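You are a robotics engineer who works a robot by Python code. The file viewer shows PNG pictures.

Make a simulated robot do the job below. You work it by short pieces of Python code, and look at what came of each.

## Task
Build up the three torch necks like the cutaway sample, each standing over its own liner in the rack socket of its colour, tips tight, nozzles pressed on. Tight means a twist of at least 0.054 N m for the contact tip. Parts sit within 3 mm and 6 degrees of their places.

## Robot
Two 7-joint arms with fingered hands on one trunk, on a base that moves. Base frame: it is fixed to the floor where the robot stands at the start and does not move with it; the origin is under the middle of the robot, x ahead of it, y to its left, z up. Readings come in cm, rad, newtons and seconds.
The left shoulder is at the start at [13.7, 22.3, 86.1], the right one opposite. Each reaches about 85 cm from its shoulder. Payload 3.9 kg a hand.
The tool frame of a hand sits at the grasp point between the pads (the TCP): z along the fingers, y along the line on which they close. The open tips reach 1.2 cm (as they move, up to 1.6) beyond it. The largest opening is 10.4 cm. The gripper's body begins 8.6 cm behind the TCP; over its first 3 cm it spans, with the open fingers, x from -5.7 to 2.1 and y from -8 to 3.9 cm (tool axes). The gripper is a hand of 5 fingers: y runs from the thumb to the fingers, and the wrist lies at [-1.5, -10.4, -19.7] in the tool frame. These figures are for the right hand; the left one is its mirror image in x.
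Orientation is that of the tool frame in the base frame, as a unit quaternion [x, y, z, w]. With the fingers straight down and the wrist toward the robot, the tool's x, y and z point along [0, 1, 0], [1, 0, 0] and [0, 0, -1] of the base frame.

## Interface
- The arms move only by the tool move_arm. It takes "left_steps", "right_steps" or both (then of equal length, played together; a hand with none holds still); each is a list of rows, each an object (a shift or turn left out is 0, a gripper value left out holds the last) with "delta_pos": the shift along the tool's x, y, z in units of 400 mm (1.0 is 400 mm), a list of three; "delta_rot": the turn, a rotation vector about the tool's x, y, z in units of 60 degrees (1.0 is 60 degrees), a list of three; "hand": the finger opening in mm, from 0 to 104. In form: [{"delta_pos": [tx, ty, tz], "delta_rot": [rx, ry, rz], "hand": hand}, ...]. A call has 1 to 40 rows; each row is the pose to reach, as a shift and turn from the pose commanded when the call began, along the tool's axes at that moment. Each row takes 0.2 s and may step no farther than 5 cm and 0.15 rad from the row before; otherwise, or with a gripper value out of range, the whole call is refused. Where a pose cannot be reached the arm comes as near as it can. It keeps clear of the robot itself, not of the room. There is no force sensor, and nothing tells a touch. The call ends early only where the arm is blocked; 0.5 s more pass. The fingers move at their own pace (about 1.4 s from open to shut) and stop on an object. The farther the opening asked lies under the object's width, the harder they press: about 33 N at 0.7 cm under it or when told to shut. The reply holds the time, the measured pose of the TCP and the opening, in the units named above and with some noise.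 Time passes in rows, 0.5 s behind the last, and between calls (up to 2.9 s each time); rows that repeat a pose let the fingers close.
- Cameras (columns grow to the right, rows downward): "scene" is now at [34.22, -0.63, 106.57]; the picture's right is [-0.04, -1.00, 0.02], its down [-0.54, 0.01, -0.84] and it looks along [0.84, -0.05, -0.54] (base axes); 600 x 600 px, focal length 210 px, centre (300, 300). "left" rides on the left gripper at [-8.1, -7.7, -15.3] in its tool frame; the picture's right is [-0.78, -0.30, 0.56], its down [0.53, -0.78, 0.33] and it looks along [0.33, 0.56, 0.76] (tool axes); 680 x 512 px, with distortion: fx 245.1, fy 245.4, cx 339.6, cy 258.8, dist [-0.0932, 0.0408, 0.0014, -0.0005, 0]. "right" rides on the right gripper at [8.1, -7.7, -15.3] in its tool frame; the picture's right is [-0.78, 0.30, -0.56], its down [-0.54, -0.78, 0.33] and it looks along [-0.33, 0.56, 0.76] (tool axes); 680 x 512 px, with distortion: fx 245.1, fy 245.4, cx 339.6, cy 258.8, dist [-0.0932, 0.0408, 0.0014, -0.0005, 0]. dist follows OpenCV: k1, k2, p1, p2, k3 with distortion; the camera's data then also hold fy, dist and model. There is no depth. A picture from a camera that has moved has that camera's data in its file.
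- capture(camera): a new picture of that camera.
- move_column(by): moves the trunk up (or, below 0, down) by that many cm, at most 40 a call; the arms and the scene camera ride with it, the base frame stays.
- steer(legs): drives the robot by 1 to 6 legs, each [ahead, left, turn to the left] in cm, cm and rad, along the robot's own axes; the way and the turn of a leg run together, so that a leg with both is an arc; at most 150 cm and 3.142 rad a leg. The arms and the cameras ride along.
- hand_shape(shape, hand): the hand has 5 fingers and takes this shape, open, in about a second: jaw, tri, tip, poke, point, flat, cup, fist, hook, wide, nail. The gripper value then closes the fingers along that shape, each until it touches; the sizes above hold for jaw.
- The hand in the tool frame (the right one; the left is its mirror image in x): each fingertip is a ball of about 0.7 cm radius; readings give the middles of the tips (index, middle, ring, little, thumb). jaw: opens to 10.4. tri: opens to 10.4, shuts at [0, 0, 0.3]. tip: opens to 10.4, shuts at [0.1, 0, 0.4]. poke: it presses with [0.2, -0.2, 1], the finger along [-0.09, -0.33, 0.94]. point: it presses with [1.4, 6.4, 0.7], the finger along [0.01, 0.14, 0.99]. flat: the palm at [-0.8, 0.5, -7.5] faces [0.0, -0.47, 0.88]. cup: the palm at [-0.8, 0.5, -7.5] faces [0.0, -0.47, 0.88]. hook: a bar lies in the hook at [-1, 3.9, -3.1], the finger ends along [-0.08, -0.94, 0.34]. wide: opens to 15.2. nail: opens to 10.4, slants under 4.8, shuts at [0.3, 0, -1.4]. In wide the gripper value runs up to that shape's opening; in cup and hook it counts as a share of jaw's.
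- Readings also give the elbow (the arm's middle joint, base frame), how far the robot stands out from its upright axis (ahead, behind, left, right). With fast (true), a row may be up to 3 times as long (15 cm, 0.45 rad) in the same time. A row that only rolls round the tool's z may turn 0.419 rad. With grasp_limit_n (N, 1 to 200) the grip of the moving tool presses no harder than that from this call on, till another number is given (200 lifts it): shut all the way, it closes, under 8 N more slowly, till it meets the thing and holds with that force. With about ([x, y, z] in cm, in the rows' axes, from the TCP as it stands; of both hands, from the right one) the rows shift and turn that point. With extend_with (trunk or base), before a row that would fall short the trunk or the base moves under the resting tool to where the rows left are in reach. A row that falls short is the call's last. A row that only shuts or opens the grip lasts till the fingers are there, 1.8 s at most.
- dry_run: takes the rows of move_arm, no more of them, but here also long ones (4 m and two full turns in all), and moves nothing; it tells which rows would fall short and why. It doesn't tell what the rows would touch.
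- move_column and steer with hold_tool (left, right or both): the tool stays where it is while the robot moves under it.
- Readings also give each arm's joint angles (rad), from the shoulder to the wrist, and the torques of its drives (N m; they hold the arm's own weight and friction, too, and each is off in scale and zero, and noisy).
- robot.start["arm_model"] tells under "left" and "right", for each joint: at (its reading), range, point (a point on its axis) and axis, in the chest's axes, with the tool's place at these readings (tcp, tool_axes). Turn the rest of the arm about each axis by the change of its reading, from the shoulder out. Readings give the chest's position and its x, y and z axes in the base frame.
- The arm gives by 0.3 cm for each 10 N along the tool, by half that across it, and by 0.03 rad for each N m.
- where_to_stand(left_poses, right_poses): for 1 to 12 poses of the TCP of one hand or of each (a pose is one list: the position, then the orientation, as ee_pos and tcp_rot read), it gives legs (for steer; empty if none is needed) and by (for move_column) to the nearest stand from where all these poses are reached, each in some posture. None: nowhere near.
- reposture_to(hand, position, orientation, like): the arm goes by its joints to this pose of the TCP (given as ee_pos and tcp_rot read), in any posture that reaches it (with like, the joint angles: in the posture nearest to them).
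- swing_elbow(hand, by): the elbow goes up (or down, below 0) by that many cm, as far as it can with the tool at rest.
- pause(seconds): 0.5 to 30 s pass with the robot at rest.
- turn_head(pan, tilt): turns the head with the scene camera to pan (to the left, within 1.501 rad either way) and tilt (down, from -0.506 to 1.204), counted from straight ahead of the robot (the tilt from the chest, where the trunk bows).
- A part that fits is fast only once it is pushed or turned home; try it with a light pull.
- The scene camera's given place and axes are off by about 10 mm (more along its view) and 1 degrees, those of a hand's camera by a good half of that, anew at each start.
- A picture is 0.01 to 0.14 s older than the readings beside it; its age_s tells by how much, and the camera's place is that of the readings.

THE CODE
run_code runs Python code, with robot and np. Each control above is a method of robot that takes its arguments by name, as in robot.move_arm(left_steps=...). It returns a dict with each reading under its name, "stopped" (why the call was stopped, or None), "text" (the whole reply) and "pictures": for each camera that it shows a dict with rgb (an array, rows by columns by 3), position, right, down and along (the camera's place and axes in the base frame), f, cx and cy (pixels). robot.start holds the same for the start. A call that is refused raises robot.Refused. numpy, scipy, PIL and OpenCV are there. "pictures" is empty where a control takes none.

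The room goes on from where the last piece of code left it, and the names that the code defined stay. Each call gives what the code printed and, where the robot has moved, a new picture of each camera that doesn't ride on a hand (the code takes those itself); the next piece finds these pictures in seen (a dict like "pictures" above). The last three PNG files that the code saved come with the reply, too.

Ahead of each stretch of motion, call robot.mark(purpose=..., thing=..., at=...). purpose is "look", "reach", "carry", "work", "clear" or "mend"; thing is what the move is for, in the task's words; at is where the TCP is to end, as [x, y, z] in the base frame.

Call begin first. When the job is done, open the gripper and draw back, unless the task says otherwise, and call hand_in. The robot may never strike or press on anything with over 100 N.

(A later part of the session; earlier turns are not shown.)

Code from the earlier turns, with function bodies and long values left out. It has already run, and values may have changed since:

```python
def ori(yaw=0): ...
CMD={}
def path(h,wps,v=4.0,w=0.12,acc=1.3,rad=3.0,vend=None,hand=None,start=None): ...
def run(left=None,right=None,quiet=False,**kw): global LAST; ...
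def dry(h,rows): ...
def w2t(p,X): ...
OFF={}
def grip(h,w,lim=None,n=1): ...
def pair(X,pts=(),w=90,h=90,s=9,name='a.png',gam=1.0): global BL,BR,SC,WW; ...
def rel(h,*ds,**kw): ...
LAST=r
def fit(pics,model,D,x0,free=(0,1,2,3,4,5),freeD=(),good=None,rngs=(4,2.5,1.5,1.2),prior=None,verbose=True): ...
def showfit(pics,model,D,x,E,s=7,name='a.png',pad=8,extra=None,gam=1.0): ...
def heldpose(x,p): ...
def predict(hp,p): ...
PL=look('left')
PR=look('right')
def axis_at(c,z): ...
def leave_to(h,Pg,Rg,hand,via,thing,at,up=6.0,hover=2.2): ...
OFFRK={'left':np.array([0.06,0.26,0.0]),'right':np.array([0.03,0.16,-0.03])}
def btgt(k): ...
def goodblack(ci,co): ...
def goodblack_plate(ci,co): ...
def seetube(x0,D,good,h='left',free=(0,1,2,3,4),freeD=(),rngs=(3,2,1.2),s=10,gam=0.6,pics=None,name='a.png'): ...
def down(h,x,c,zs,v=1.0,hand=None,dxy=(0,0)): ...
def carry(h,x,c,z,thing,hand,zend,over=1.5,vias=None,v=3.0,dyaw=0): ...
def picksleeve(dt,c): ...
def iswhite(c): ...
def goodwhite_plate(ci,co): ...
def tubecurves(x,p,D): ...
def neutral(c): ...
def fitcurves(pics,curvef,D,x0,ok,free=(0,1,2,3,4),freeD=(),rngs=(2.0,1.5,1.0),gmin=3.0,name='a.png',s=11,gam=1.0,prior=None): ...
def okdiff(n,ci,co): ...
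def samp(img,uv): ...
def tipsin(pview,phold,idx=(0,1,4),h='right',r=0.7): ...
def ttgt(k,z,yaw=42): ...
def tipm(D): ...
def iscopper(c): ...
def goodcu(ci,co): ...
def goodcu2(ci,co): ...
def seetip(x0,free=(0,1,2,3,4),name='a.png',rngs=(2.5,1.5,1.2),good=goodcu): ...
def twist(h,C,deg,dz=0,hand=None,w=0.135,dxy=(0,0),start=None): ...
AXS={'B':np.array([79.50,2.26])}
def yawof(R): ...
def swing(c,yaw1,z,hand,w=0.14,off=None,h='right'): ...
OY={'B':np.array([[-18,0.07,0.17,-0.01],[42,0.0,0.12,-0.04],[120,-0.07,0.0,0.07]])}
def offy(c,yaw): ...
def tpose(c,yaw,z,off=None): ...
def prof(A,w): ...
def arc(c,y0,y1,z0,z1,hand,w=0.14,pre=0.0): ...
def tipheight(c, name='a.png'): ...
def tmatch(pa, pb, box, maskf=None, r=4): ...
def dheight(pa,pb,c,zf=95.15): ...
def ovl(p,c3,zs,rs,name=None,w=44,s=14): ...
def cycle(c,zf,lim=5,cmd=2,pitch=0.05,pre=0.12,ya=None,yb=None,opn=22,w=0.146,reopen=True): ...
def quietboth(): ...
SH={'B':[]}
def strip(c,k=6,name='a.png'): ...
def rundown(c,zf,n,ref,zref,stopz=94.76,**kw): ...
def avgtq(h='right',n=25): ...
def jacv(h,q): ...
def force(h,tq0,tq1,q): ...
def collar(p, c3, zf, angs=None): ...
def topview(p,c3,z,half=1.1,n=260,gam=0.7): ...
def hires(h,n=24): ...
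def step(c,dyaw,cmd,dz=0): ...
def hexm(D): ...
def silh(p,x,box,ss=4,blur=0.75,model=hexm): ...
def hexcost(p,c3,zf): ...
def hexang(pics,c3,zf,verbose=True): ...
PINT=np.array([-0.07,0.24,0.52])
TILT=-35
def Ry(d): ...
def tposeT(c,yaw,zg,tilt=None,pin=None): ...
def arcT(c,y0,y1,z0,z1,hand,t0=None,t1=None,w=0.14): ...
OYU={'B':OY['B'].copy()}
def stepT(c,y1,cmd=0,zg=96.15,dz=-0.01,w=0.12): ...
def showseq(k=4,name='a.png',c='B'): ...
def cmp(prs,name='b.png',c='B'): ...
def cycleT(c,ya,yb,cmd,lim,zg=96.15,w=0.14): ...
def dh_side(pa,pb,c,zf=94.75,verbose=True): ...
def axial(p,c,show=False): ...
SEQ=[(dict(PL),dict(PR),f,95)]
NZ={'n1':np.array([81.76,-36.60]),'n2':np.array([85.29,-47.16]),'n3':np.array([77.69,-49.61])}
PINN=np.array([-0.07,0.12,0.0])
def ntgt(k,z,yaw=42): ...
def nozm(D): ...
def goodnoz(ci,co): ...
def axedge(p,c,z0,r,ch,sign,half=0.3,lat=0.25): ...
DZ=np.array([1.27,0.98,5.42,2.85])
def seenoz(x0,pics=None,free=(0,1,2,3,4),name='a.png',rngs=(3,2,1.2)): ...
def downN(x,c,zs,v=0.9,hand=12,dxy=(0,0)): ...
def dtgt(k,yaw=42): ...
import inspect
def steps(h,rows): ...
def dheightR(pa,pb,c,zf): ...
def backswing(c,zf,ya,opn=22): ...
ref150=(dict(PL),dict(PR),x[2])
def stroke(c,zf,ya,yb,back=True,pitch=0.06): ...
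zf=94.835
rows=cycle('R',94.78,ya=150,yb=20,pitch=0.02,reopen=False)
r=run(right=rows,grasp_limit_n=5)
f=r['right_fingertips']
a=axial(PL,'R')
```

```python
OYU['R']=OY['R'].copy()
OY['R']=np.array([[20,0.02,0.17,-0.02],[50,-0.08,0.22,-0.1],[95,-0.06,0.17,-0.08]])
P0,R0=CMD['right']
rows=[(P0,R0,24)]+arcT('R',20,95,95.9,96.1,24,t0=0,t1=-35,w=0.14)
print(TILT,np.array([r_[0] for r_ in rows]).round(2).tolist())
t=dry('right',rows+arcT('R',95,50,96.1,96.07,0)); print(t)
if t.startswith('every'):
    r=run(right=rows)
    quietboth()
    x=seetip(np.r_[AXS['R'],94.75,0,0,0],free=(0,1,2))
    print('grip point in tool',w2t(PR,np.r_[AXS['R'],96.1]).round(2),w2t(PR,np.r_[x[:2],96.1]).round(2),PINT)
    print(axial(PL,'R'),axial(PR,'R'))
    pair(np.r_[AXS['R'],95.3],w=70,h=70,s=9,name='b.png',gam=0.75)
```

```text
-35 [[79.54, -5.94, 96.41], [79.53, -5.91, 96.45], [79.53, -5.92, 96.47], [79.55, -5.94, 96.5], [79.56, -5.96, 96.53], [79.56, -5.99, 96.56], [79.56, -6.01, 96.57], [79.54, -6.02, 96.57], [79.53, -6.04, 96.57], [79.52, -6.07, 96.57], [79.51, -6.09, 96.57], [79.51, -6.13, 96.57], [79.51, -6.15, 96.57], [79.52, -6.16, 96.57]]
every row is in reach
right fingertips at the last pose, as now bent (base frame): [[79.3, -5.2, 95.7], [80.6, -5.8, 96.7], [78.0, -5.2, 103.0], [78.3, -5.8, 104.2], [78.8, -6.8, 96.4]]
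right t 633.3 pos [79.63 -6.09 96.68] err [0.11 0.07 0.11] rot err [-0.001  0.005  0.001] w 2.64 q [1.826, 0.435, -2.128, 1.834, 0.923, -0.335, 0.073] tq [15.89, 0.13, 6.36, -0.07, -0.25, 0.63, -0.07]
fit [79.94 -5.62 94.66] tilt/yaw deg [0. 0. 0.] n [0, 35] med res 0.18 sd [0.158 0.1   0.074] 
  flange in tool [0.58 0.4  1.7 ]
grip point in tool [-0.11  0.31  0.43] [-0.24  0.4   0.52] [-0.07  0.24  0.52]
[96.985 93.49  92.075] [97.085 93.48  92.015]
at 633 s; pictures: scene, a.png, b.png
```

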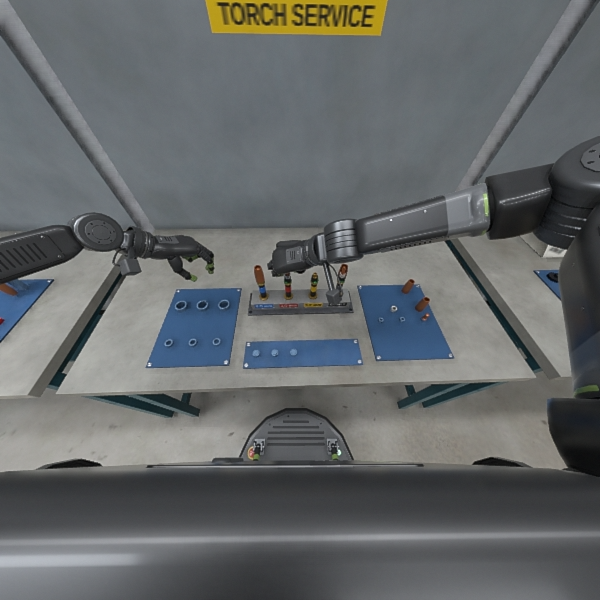

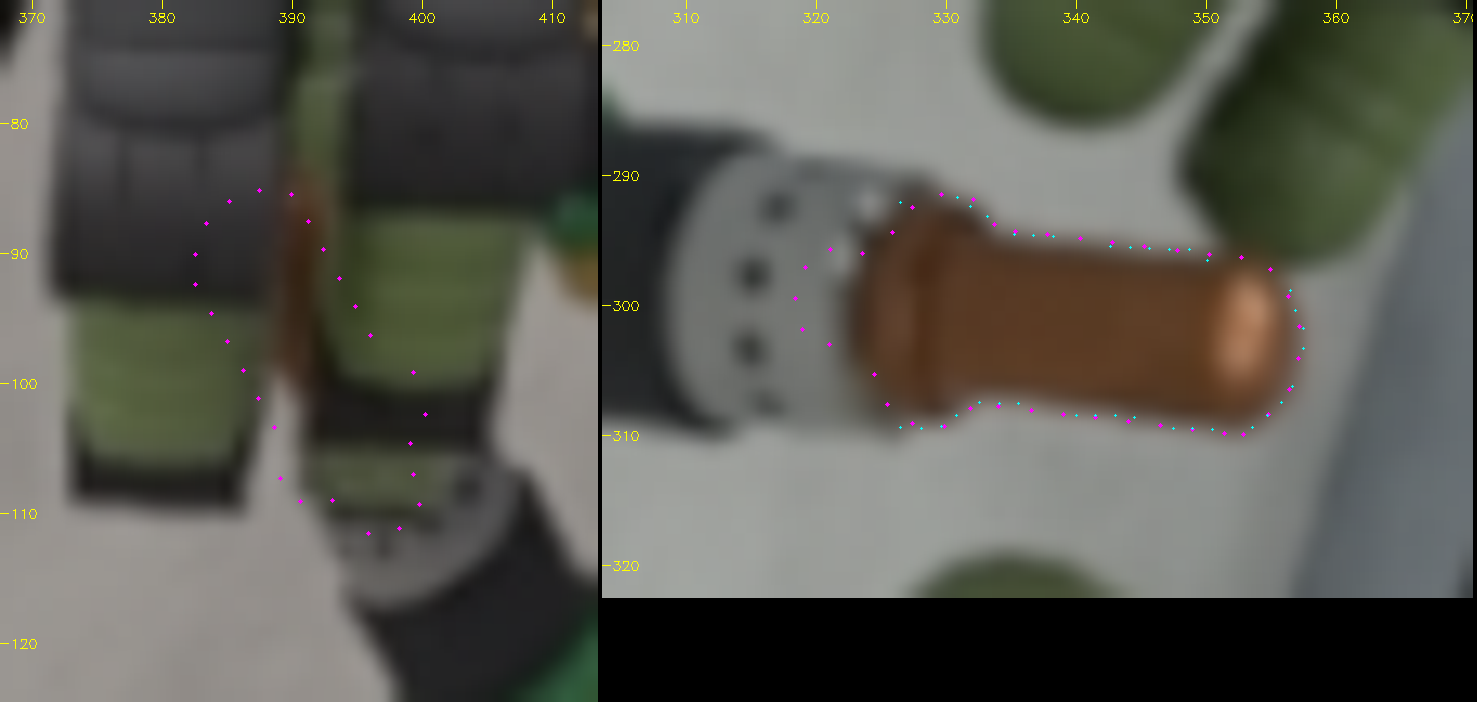

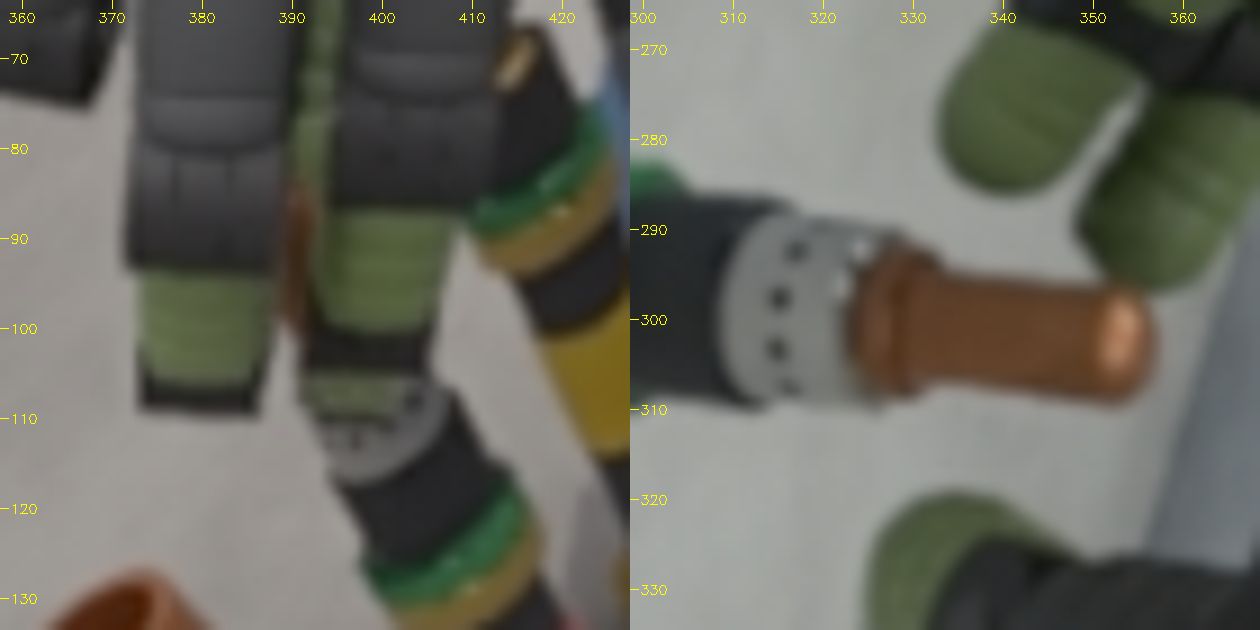

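```python
print('blue ref',[(s[3],s[2][0],s[2][1],s[2][4]) for s in SEQ[-3:]])
OY['R']=np.array([[20,0.02,0.17,-0.02],[50,-0.02,0.2,-0.02],[95,-0.06,0.17,-0.08]])
robot.mark(purpose='work',thing='contact tip of the red torch',at=[79.4,-5.9,96.6])
tqa=LAST['right_joint torques']
r=grip('right',0,18)
quietboth(); SEQ.append((dict(PL),dict(PR),r['right_fingertips'],95))
print('axial',axial(PL,'R'),axial(PR,'R'))
stepT('R',50,zg=96.1,dz=-0.02)
showseq(2,c='R')
```

```text
blue ref [(95, [0.91, 1.02, 0.4], [-0.82, 0.9, 0.34], [0.0, -0.89, 0.33]), (50, [0.93, 0.86, 0.29], [-0.83, 0.83, 0.36], [-0.17, -0.83, 0.35])]
right t 634.6 pos [79.61 -6.06 96.63] err [0.09 0.1  0.06] rot err [-0.     0.007 -0.001] w 0.25 q [1.826, 0.433, -2.128, 1.833, 0.925, -0.335, 0.073] tq [15.96, 0.48, 6.72, -0.41, -0.29, 0.61, -0.09]
  tips [0.91, 0.86, 0.44] [-0.89, 0.68, 0.29] [0.02, -0.88, 0.4]
axial [97.205 93.545 92.11 ] [97.375 93.59  92.115]
50 w 0.14 [0.89, 0.77, 0.31] [-0.9, 0.61, 0.41] [-0.2, -0.85, 0.26] tq [16.2, 0.95, 6.41, 1.33, -0.79, -0.26, -0.16] pos [79.4, -5.72, 96.52] q [1.606, 0.246, -1.84, 1.847, 0.625, -1.258, 0.796] None
at 637 s; pictures: scene, a.png
```

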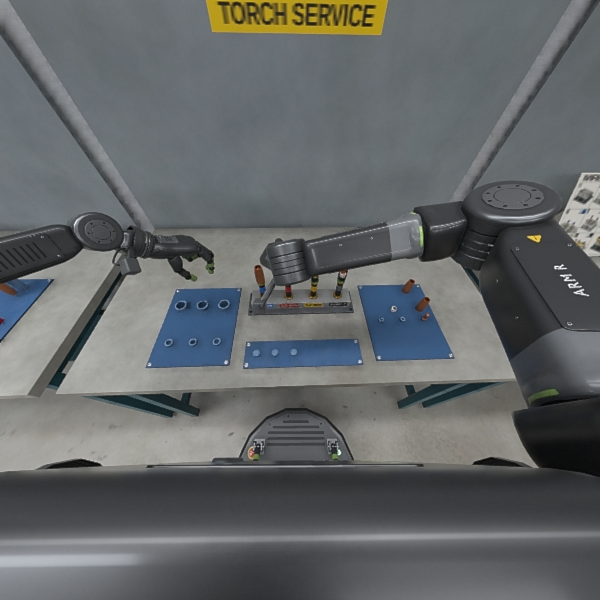

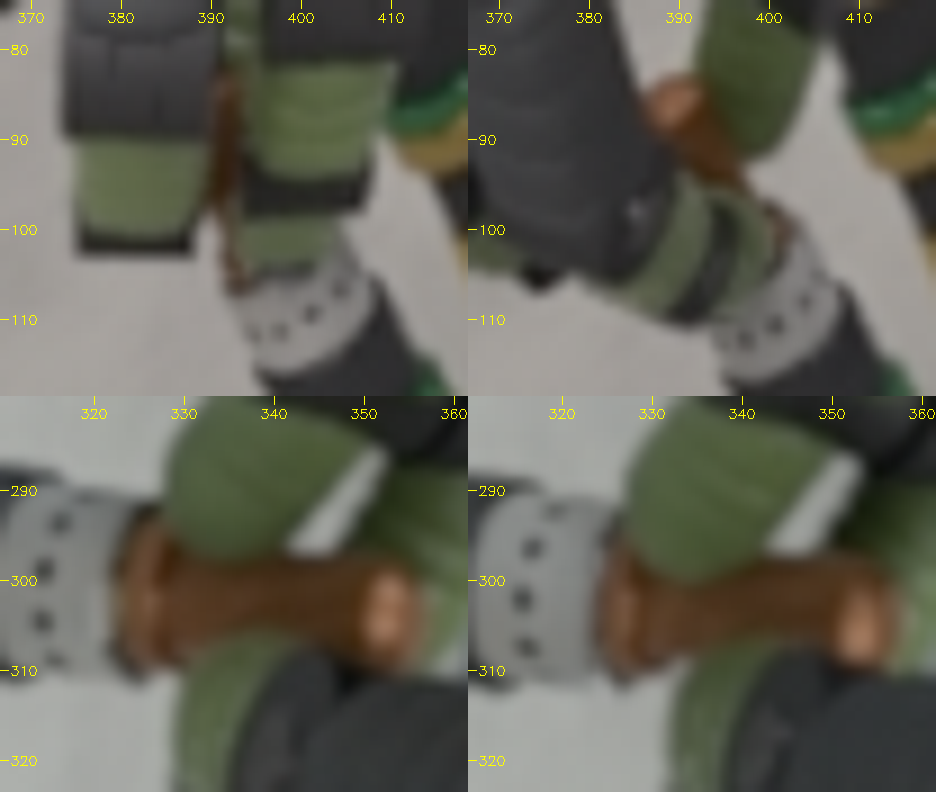

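```python
rows=arcT('R',50,30,96.08,96.07,0,w=0.12); t=dry('right',rows); print(t)
if t.startswith('every'):
    stepT('R',30,zg=96.08,dz=-0.01)
    showseq(3,c='R')
```

```text
every row is in reach
right fingertips at the last pose, as now bent (base frame): [[79.7, -4.8, 95.7], [80.4, -6.2, 96.6], [78.2, -4.4, 103.2], [78.3, -5.0, 104.4], [78.8, -6.4, 96.3]]
30 w 0.03 [0.92, 0.58, 0.32] [-0.74, 0.59, 0.39] [-0.2, -0.85, 0.26] tq [14.04, -0.17, 5.64, 0.91, -0.22, -0.46, -0.04] pos [79.49, -5.62, 96.53] q [1.59, 0.096, -1.805, 1.707, 0.698, -1.543, 1.004] None
at 638 s; pictures: scene, a.png
```

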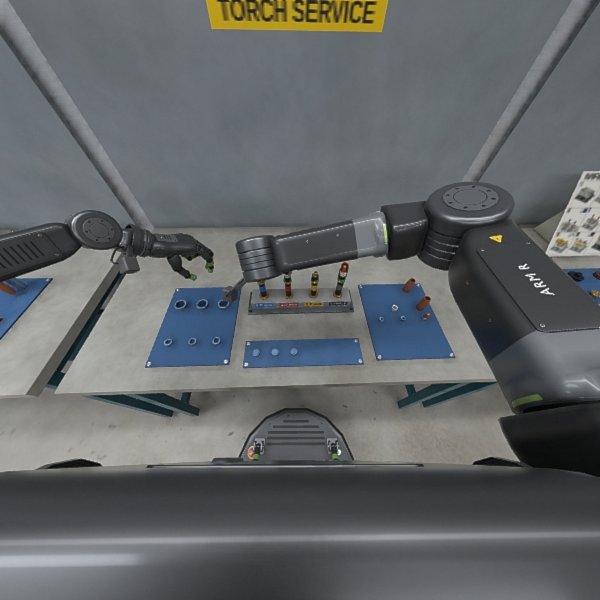

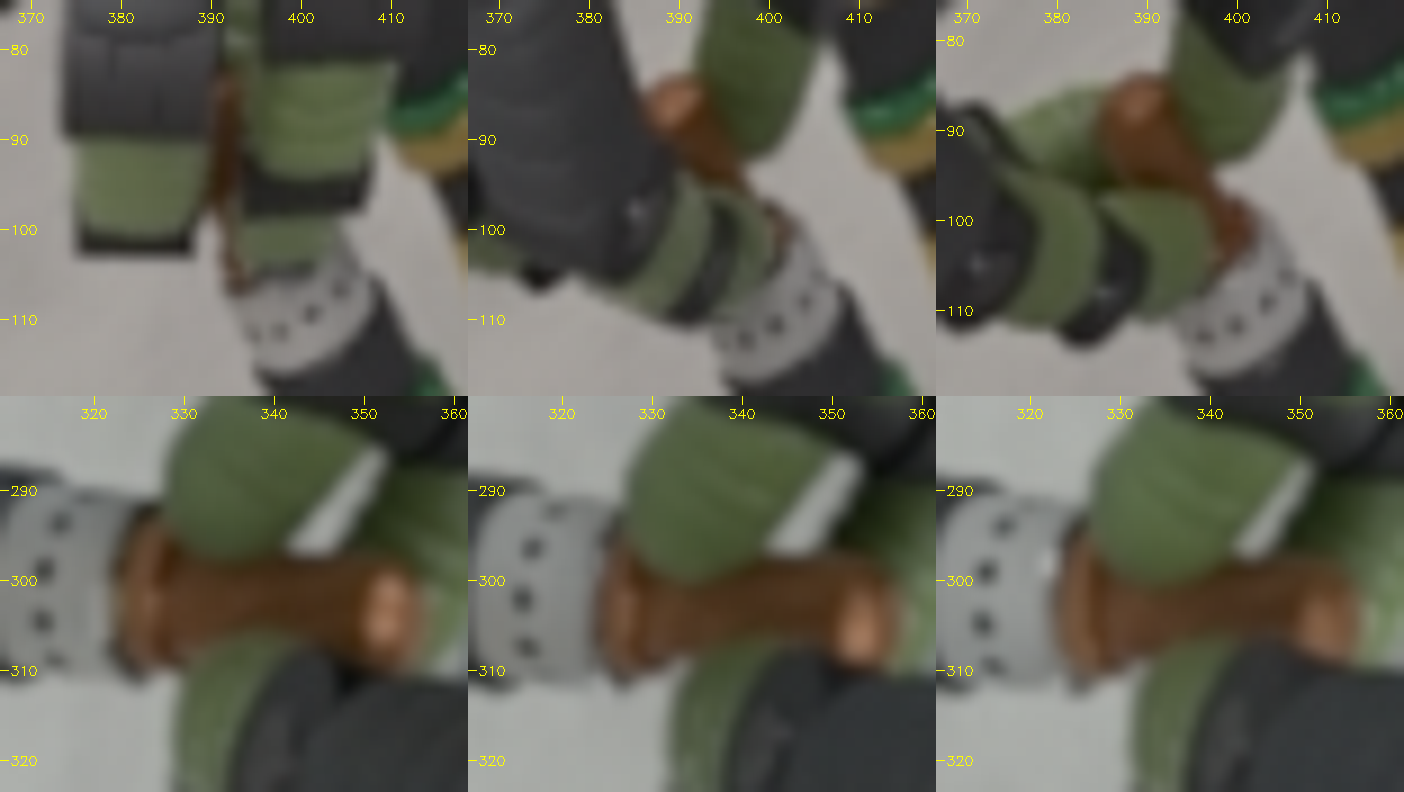

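```python
def avgtq(n=40,h='right'):
    T=[];Q=[]
    for i in range(n):
        r=robot.capture(camera='left'); 
        if h+'_joint torques' not in r: print(r.keys()); return None
        T.append(r[h+'_joint torques']); Q.append(r[h+'_joint angles'])
    T=np.array(T); print('t',r['time_s'],'mean',T.mean(0).round(3),'sd',T.std(0).round(3)); return T.mean(0),np.mean(Q,0),r
A1=avgtq(30)
```

```text
dict_keys(['stopped', 'text', 'taken', 'pictures'])
at 638 s; pictures: none, as the robot has not moved
```

```python
robot.mark(purpose='clear',thing='contact tip of the red torch',at=[79.5,-5.6,100])
r=grip('right',28)
quietboth(); aL=axial(PL,'R'); aR=axial(PR,'R'); print(aL,aL[0]-aL[1],aR,aR[0]-aR[1])
x=seetip(np.r_[AXS['R'],94.75,0,0,0])
pair(np.r_[AXS['R'],95.0],w=70,h=70,s=9,name='b.png',gam=0.75)
T=ntgt('n3',84.9); Pg=T-np.array([0.02,0.14,-0.03]); P0,R0=CMD['right']
rowsN=path('right',[(P0+(0,0,3.2),R0),(np.array([73.5,-12,102.5]),ori(42)@Ry(-15)),(np.array([72.5,-26,101.5]),42),(Pg+(-2,6,7.5),42),(Pg+(0,0,4.6),42),(Pg+(0,0,2.9),42)],v=4,acc=0.9,rad=2.0,hand=34)
print(np.array([r_[0] for r_ in rowsN]).round(1).tolist()); print(dry('right',rowsN))
```

```text
right t 640.1 pos [79.4  -5.59 96.42] err [ 0.    0.12 -0.06] rot err [ 0.     0.003 -0.001] w 2.65 q [1.588, 0.093, -1.806, 1.703, 0.7, -1.545, 1.002] tq [16.59, 0.02, 6.62, 0.91, -0.92, -0.27, -0.02]
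  tips [0.95, 2.13, 0.34] [-0.85, 2.01, 0.43] [-0.04, -2.21, 0.34]
[97.07  93.5   92.135] 3.5700000000000784 [97.065 93.49  92.08 ] 3.575000000000074
fit [79.73 -5.66 94.74] tilt/yaw deg [0.81 0.61 0.  ] n [28, 41] med res 0.19 sd [0.026 0.021 0.012 0.013 0.016] 
  flange in tool [0.52 0.19 1.44]
[[79.4, -5.7, 97.1], [79.4, -5.7, 98.6], [78.8, -6.4, 99.9], [77.4, -7.9, 100.7], [75.6, -9.7, 101.5], [73.9, -11.6, 102.3], [73.3, -15.1, 102.3], [73.0, -19.1, 102.0], [72.7, -23.0, 101.7], [72.7, -26.9, 101.0], [73.3, -30.4, 99.3], [73.9, -33.9, 97.5], [74.5, -37.4, 95.7], [75.1, -41.0, 93.9], [75.8, -44.4, 92.1], [76.7, -47.3, 90.7], [77.3, -49.2, 89.6], [77.5, -49.7, 88.4], [77.5, -49.8, 87.8]]
every row is in reach
right fingertips at the last pose, as now bent (base frame): [[78.5, -47.6, 87.4], [79.6, -48.9, 87.4], [78.6, -52.1, 93.5], [79.3, -53.0, 94.1], [75.9, -51.2, 87.5]]
at 640 s; pictures: scene, a.png, b.png
```

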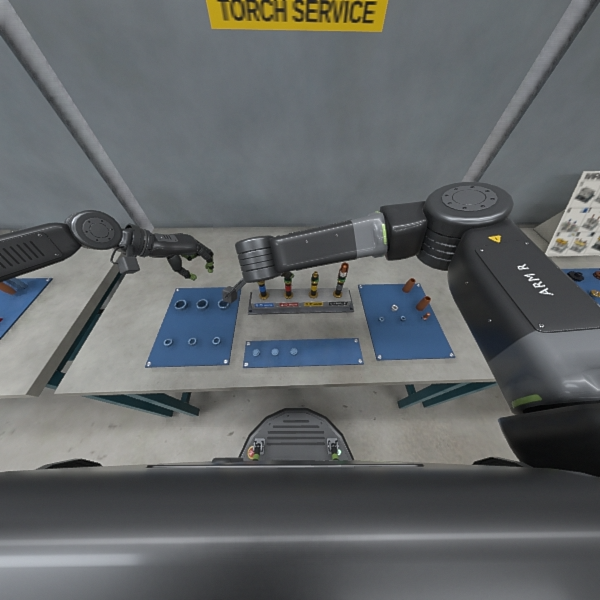

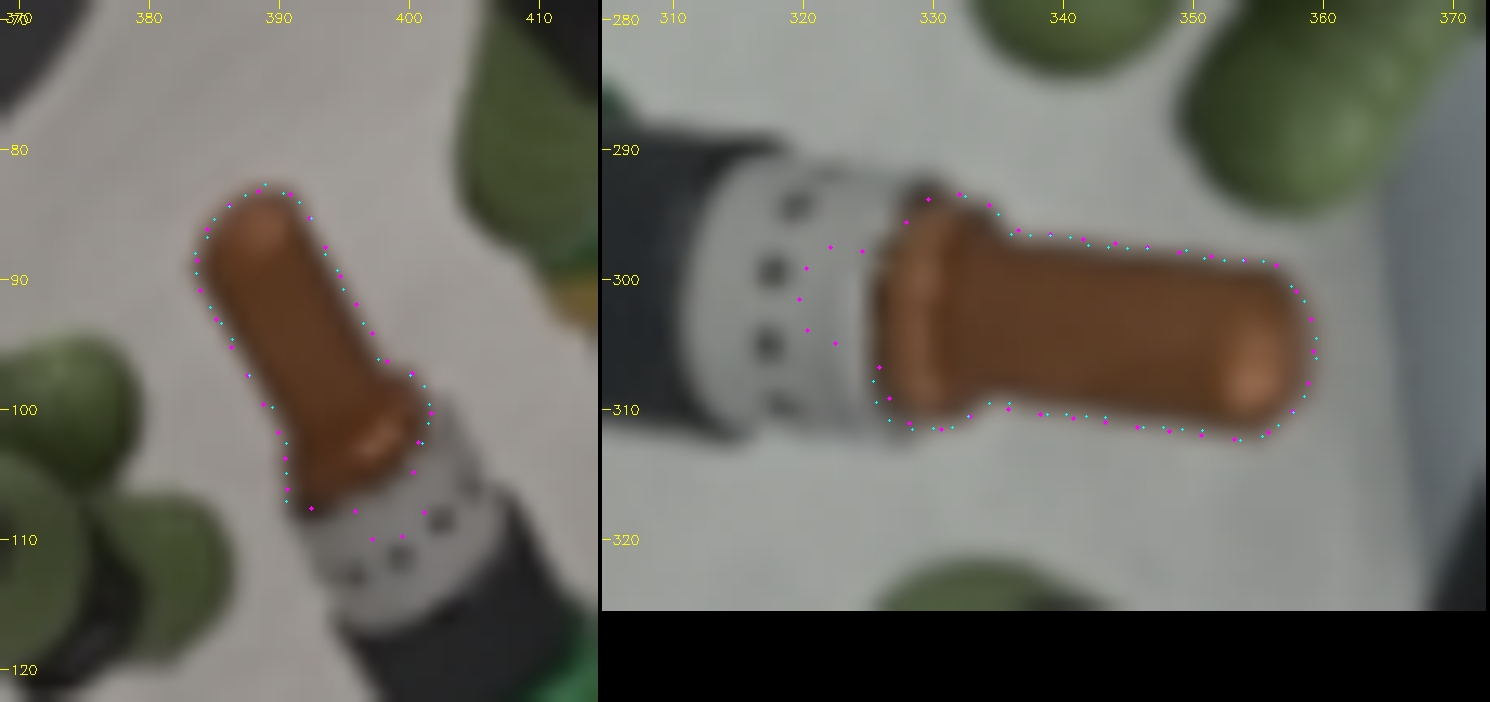

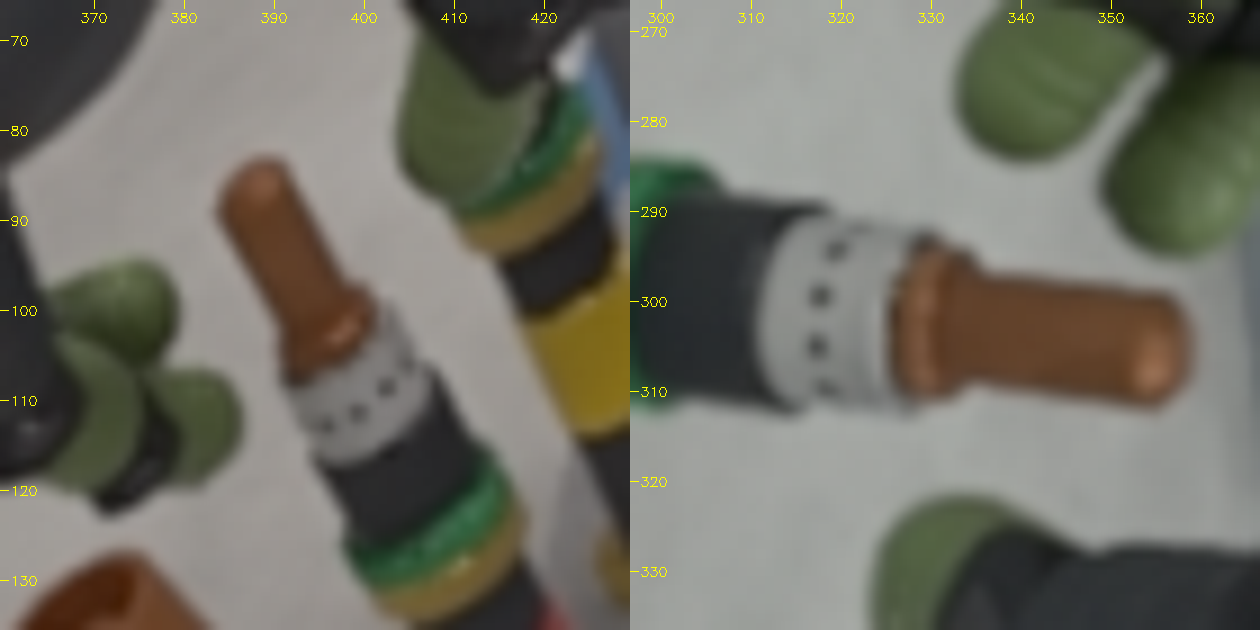

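```python
robot.mark(purpose='reach',thing='nozzle for the red torch',at=[float(v) for v in Pg])
r=run(right=rowsN)
OFF['right']=np.array(r['right_ee_pos'])-CMD['right'][0]
quietboth()
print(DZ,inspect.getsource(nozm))
x,D,E=fit([PR],nozm,DZ,np.r_[NZ['n3'],80.95,0,0,0],free=(0,1),good=goodnoz,rngs=(4,2.5,1.5,1.2))
showfit([PR],nozm,D,x,E,s=8,pad=25,gam=0.8)
print(w2t(PR,x[:3]))
```

```text
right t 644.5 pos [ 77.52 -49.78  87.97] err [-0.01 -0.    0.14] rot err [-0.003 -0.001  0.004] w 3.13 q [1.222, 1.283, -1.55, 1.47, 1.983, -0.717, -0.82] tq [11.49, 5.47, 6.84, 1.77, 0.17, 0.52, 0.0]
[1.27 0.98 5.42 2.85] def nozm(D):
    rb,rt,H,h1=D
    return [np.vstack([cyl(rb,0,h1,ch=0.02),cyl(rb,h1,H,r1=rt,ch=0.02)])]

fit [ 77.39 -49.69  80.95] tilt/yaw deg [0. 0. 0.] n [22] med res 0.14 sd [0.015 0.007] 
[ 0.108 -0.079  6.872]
at 644 s; pictures: scene, a.png
```

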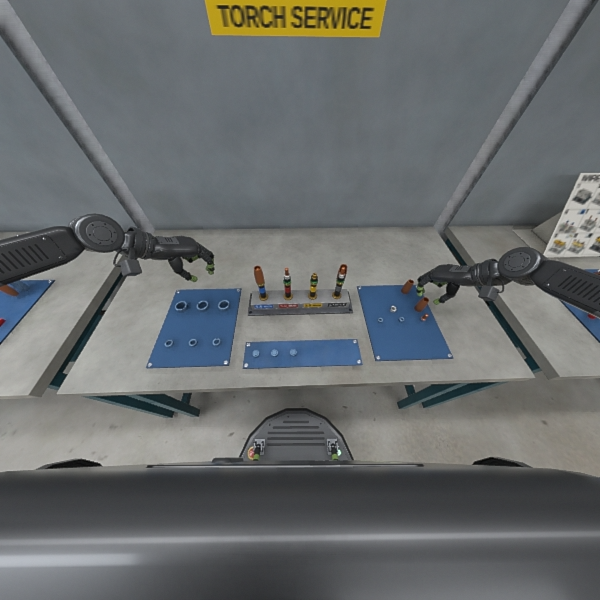

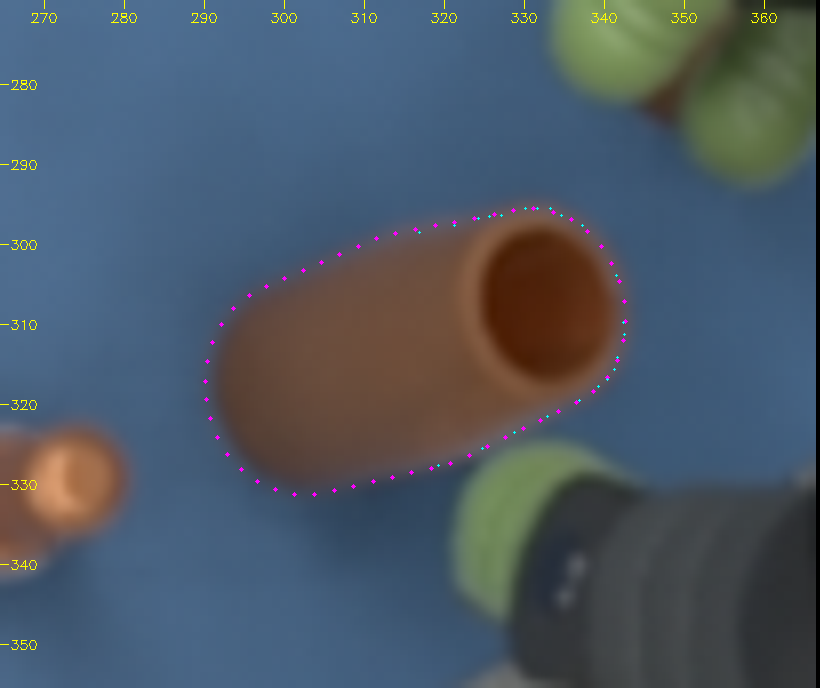

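```python
x,D,E=fit([PR],nozm,DZ,np.r_[NZ['n3'],80.45,0,0,0],free=(0,1),good=goodnoz,rngs=(4,2.5,1.5,1.2))
showfit([PR],nozm,D,x,E,s=8,pad=25,gam=0.8)
bt=w2t(PR,x[:3]); print(bt, w2t(PR,x[:3]+(0,0,4.3)))
xn=x
```

```text
fit [ 77.74 -49.72  80.45] tilt/yaw deg [0. 0. 0.] n [26] med res 0.18 sd [0.014 0.009] 
[-0.145  0.158  7.372] [-0.146  0.151  3.072]
at 644 s; pictures: a.png
```

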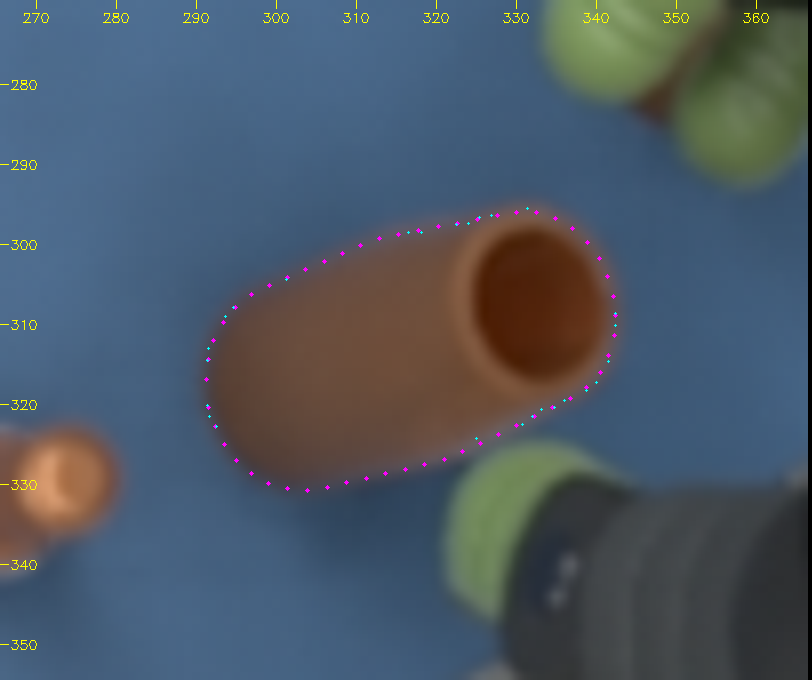

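```python
R=CMD['right'][1]; d=R@np.r_[bt[:2]-PINN[:2],0]
r=run(right=rel('right',d+(0,0,-0.8),d+(0,0,-2.9),v=0.9,acc=0.5,hand=34),quiet=True)
r=grip('right',12,9)
robot.mark(purpose='carry',thing='nozzle for the red torch',at=[79.7,-5.8,96.5])
r=run(right=rel('right',(0,0,2),v=0.9,acc=0.5,hand=12))
OFF['right']=np.array(r['right_ee_pos'])-CMD['right'][0]
quietboth()
x=seenoz(np.r_[xn[:2],82.45,0,0,0],pics=[PR],free=(0,1,3,4))
print(r['right_fingertips'])
```

```text
right t 647.8 pos [ 77.68 -49.76  84.93] err [0.07 0.05 0.  ] rot err [-0.001 -0.002  0.004] w 1.67 q [1.155, 1.244, -1.545, 1.417, 2.014, -0.667, -0.88] tq [11.41, 5.75, 6.9, 1.63, 0.22, 0.39, -0.03]
  tips [0.87, 1.47, 0.35] [-0.94, 1.48, 0.4] [0.01, -1.77, 0.22]
right t 649.1 pos [ 77.52 -49.75  87.  ] err [-0.09  0.06  0.07] rot err [-0.003 -0.001  0.004] w 1.71 q [1.19, 1.269, -1.531, 1.452, 1.984, -0.707, -0.834] tq [11.5, 4.84, 7.27, 1.55, 0.35, 0.52, -0.07]
fit [ 77.76 -49.75  82.45] tilt/yaw deg [-0.14  1.02  0.  ] n [34] med res 0.15 sd [0.012 0.024 0.005 0.005] 
  base in tool [-0.09  0.01  4.45]
[[0.87, 1.47, 0.35], [-0.84, 1.49, 0.41], [-2.56, -0.51, -6.51], [-3.7, -0.47, -7.07], [0.01, -1.77, 0.22]]
at 649 s; pictures: scene, a.png
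```

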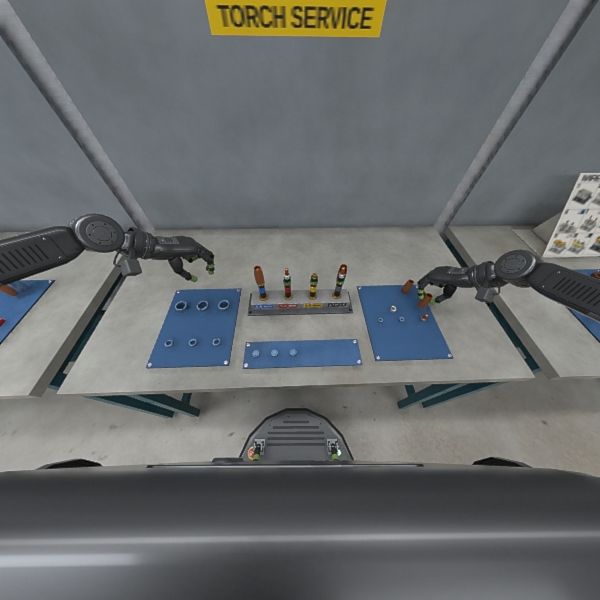

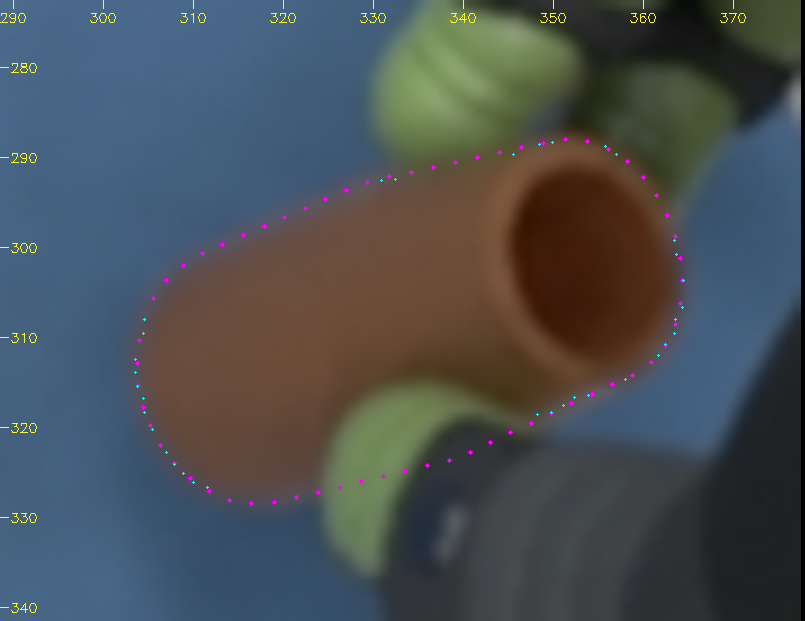

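```python
hp=heldpose(x,PR)
print(OFFRK['right'],axis_at('R',97.7))
rows=carry('right',x,'R',97.7,'nozzle for the red torch',12,96.6,over=0.9,vias=lambda P0,R0,Pt,Rt:[(P0+(-0.5,1.5,5),R0),(np.array([73.2,-30,99.5]),Rt),(np.array([73.8,-16,103.2]),Rt),(Pt+(-1.5,-2,1.3),Rt)],v=4)
t=dry('right',rows); print(t)
if t.startswith('every'):
    r=run(right=rows)
    OFF['right']=np.array(r['right_ee_pos'])-CMD['right'][0]
    quietboth(); x=seenoz(predict(hp,PR)); tq0=r['right_joint torques']
    pair(np.r_[AXS['R'],97.5],w=100,h=100,s=7,name='b.png',gam=0.75)
```

```text
[-0.05  0.25 -0.08] [79.814 -5.693 97.7  ]
[[77.6, -49.7, 87.5], [77.4, -49.3, 88.7], [77.2, -48.6, 90.7], [76.8, -46.8, 92.5], [76.1, -43.5, 93.9], [75.3, -40.0, 95.4], [74.6, -36.4, 96.9], [73.8, -32.8, 98.3], [73.3, -29.2, 99.7], [73.4, -25.4, 100.7], [73.6, -21.5, 101.7], [73.7, -17.7, 102.7], [74.8, -14.1, 103.3], [76.6, -10.9, 103.4], [78.0, -8.4, 103.5], [79.1, -6.7, 103.2], [79.6, -6.1, 102.6], [79.7, -5.9, 102.2]]
every row is in reach
right fingertips at the last pose, as now bent (base frame): [[80.2, -4.2, 101.8], [81.4, -5.4, 101.8], [80.9, -8.0, 108.7], [81.7, -8.9, 109.3], [78.4, -7.0, 101.9]]
right t 653.7 pos [ 79.67  -5.93 102.24] err [-0.05 -0.03  0.01] rot err [-0.001 -0.003  0.002] w 1.71 q [1.604, 0.436, -1.573, 1.733, 1.183, -1.033, 0.674] tq [16.69, 0.64, 7.82, 1.19, -0.59, 0.65, -0.01]
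fit [79.82 -5.74 97.62] tilt/yaw deg [ 0.07 -0.37 -0.07] n [69, 59] med res 0.15 sd [0.009 0.008 0.011 0.002 0.003] 
  base in tool [-0.11  0.02  4.5 ]
at 654 s; pictures: scene, a.png, b.png
```

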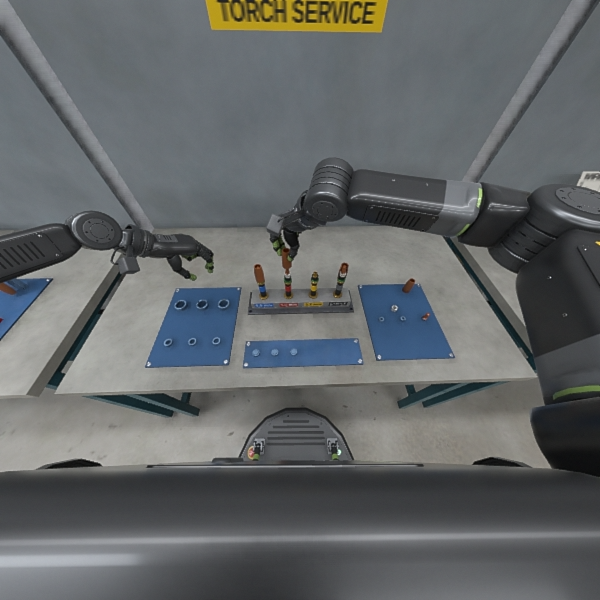

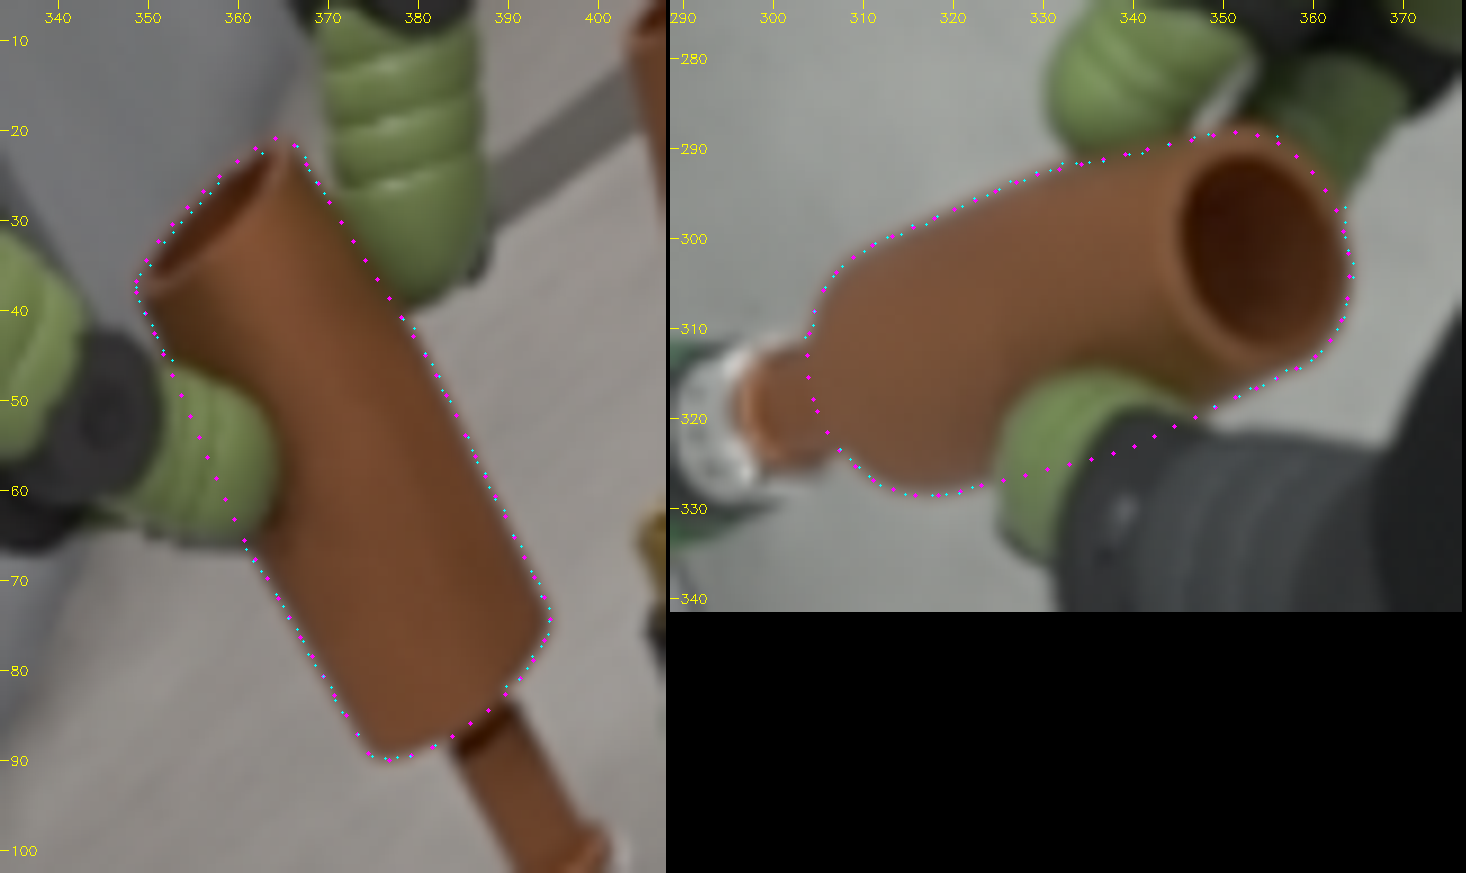

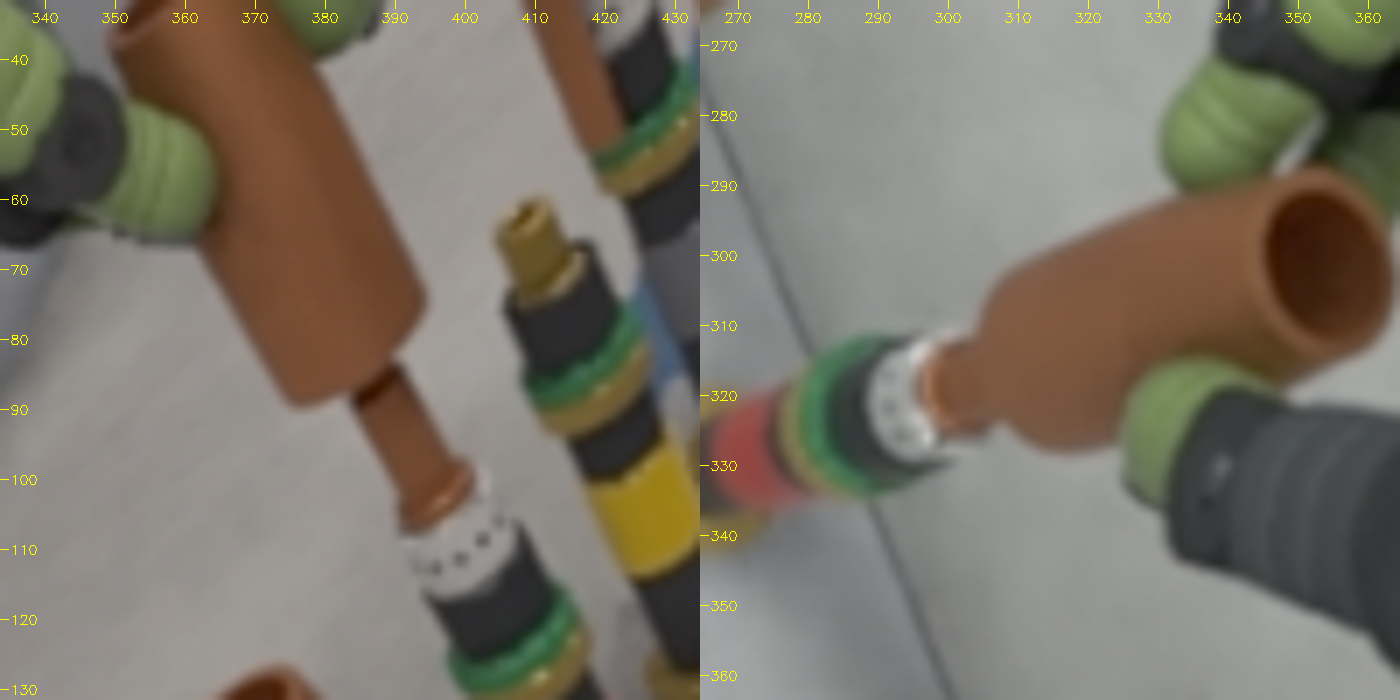

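```python
hp=heldpose(x,PR)
r=run(right=downN(x,'R',[96.9,93.75]))
OFF['right']=np.array(r['right_ee_pos'])-CMD['right'][0]
force('right',tq0,r['right_joint torques'],r['right_joint angles'])
quietboth(); x=seenoz(predict(hp,PR)); tq0=r['right_joint torques']
pair(np.r_[AXS['R'],94.5],w=100,h=100,s=7,name='b.png',gam=0.75)
```

```text
right t 655.3 pos [79.57 -5.83 98.33] err [-0.15  0.04 -0.03] rot err [-0.002  0.005  0.002] w 1.71 q [1.534, 0.431, -1.599, 1.719, 1.115, -0.991, 0.686] tq [16.92, -0.18, 7.67, 1.3, -0.58, 0.72, -0.02]
  force on hand [-0.1 -0.6  0.4] resid [ 0.38 -0.55 -0.12  0.04 -0.02 -0.02 -0.03]
fit [79.74 -5.7  93.79] tilt/yaw deg [-0.1   0.12 -0.07] n [55, 51] med res 0.17 sd [0.011 0.008 0.013 0.002 0.004] 
  base in tool [-0.08 -0.01  4.45]
at 655 s; pictures: scene, a.png, b.png
```

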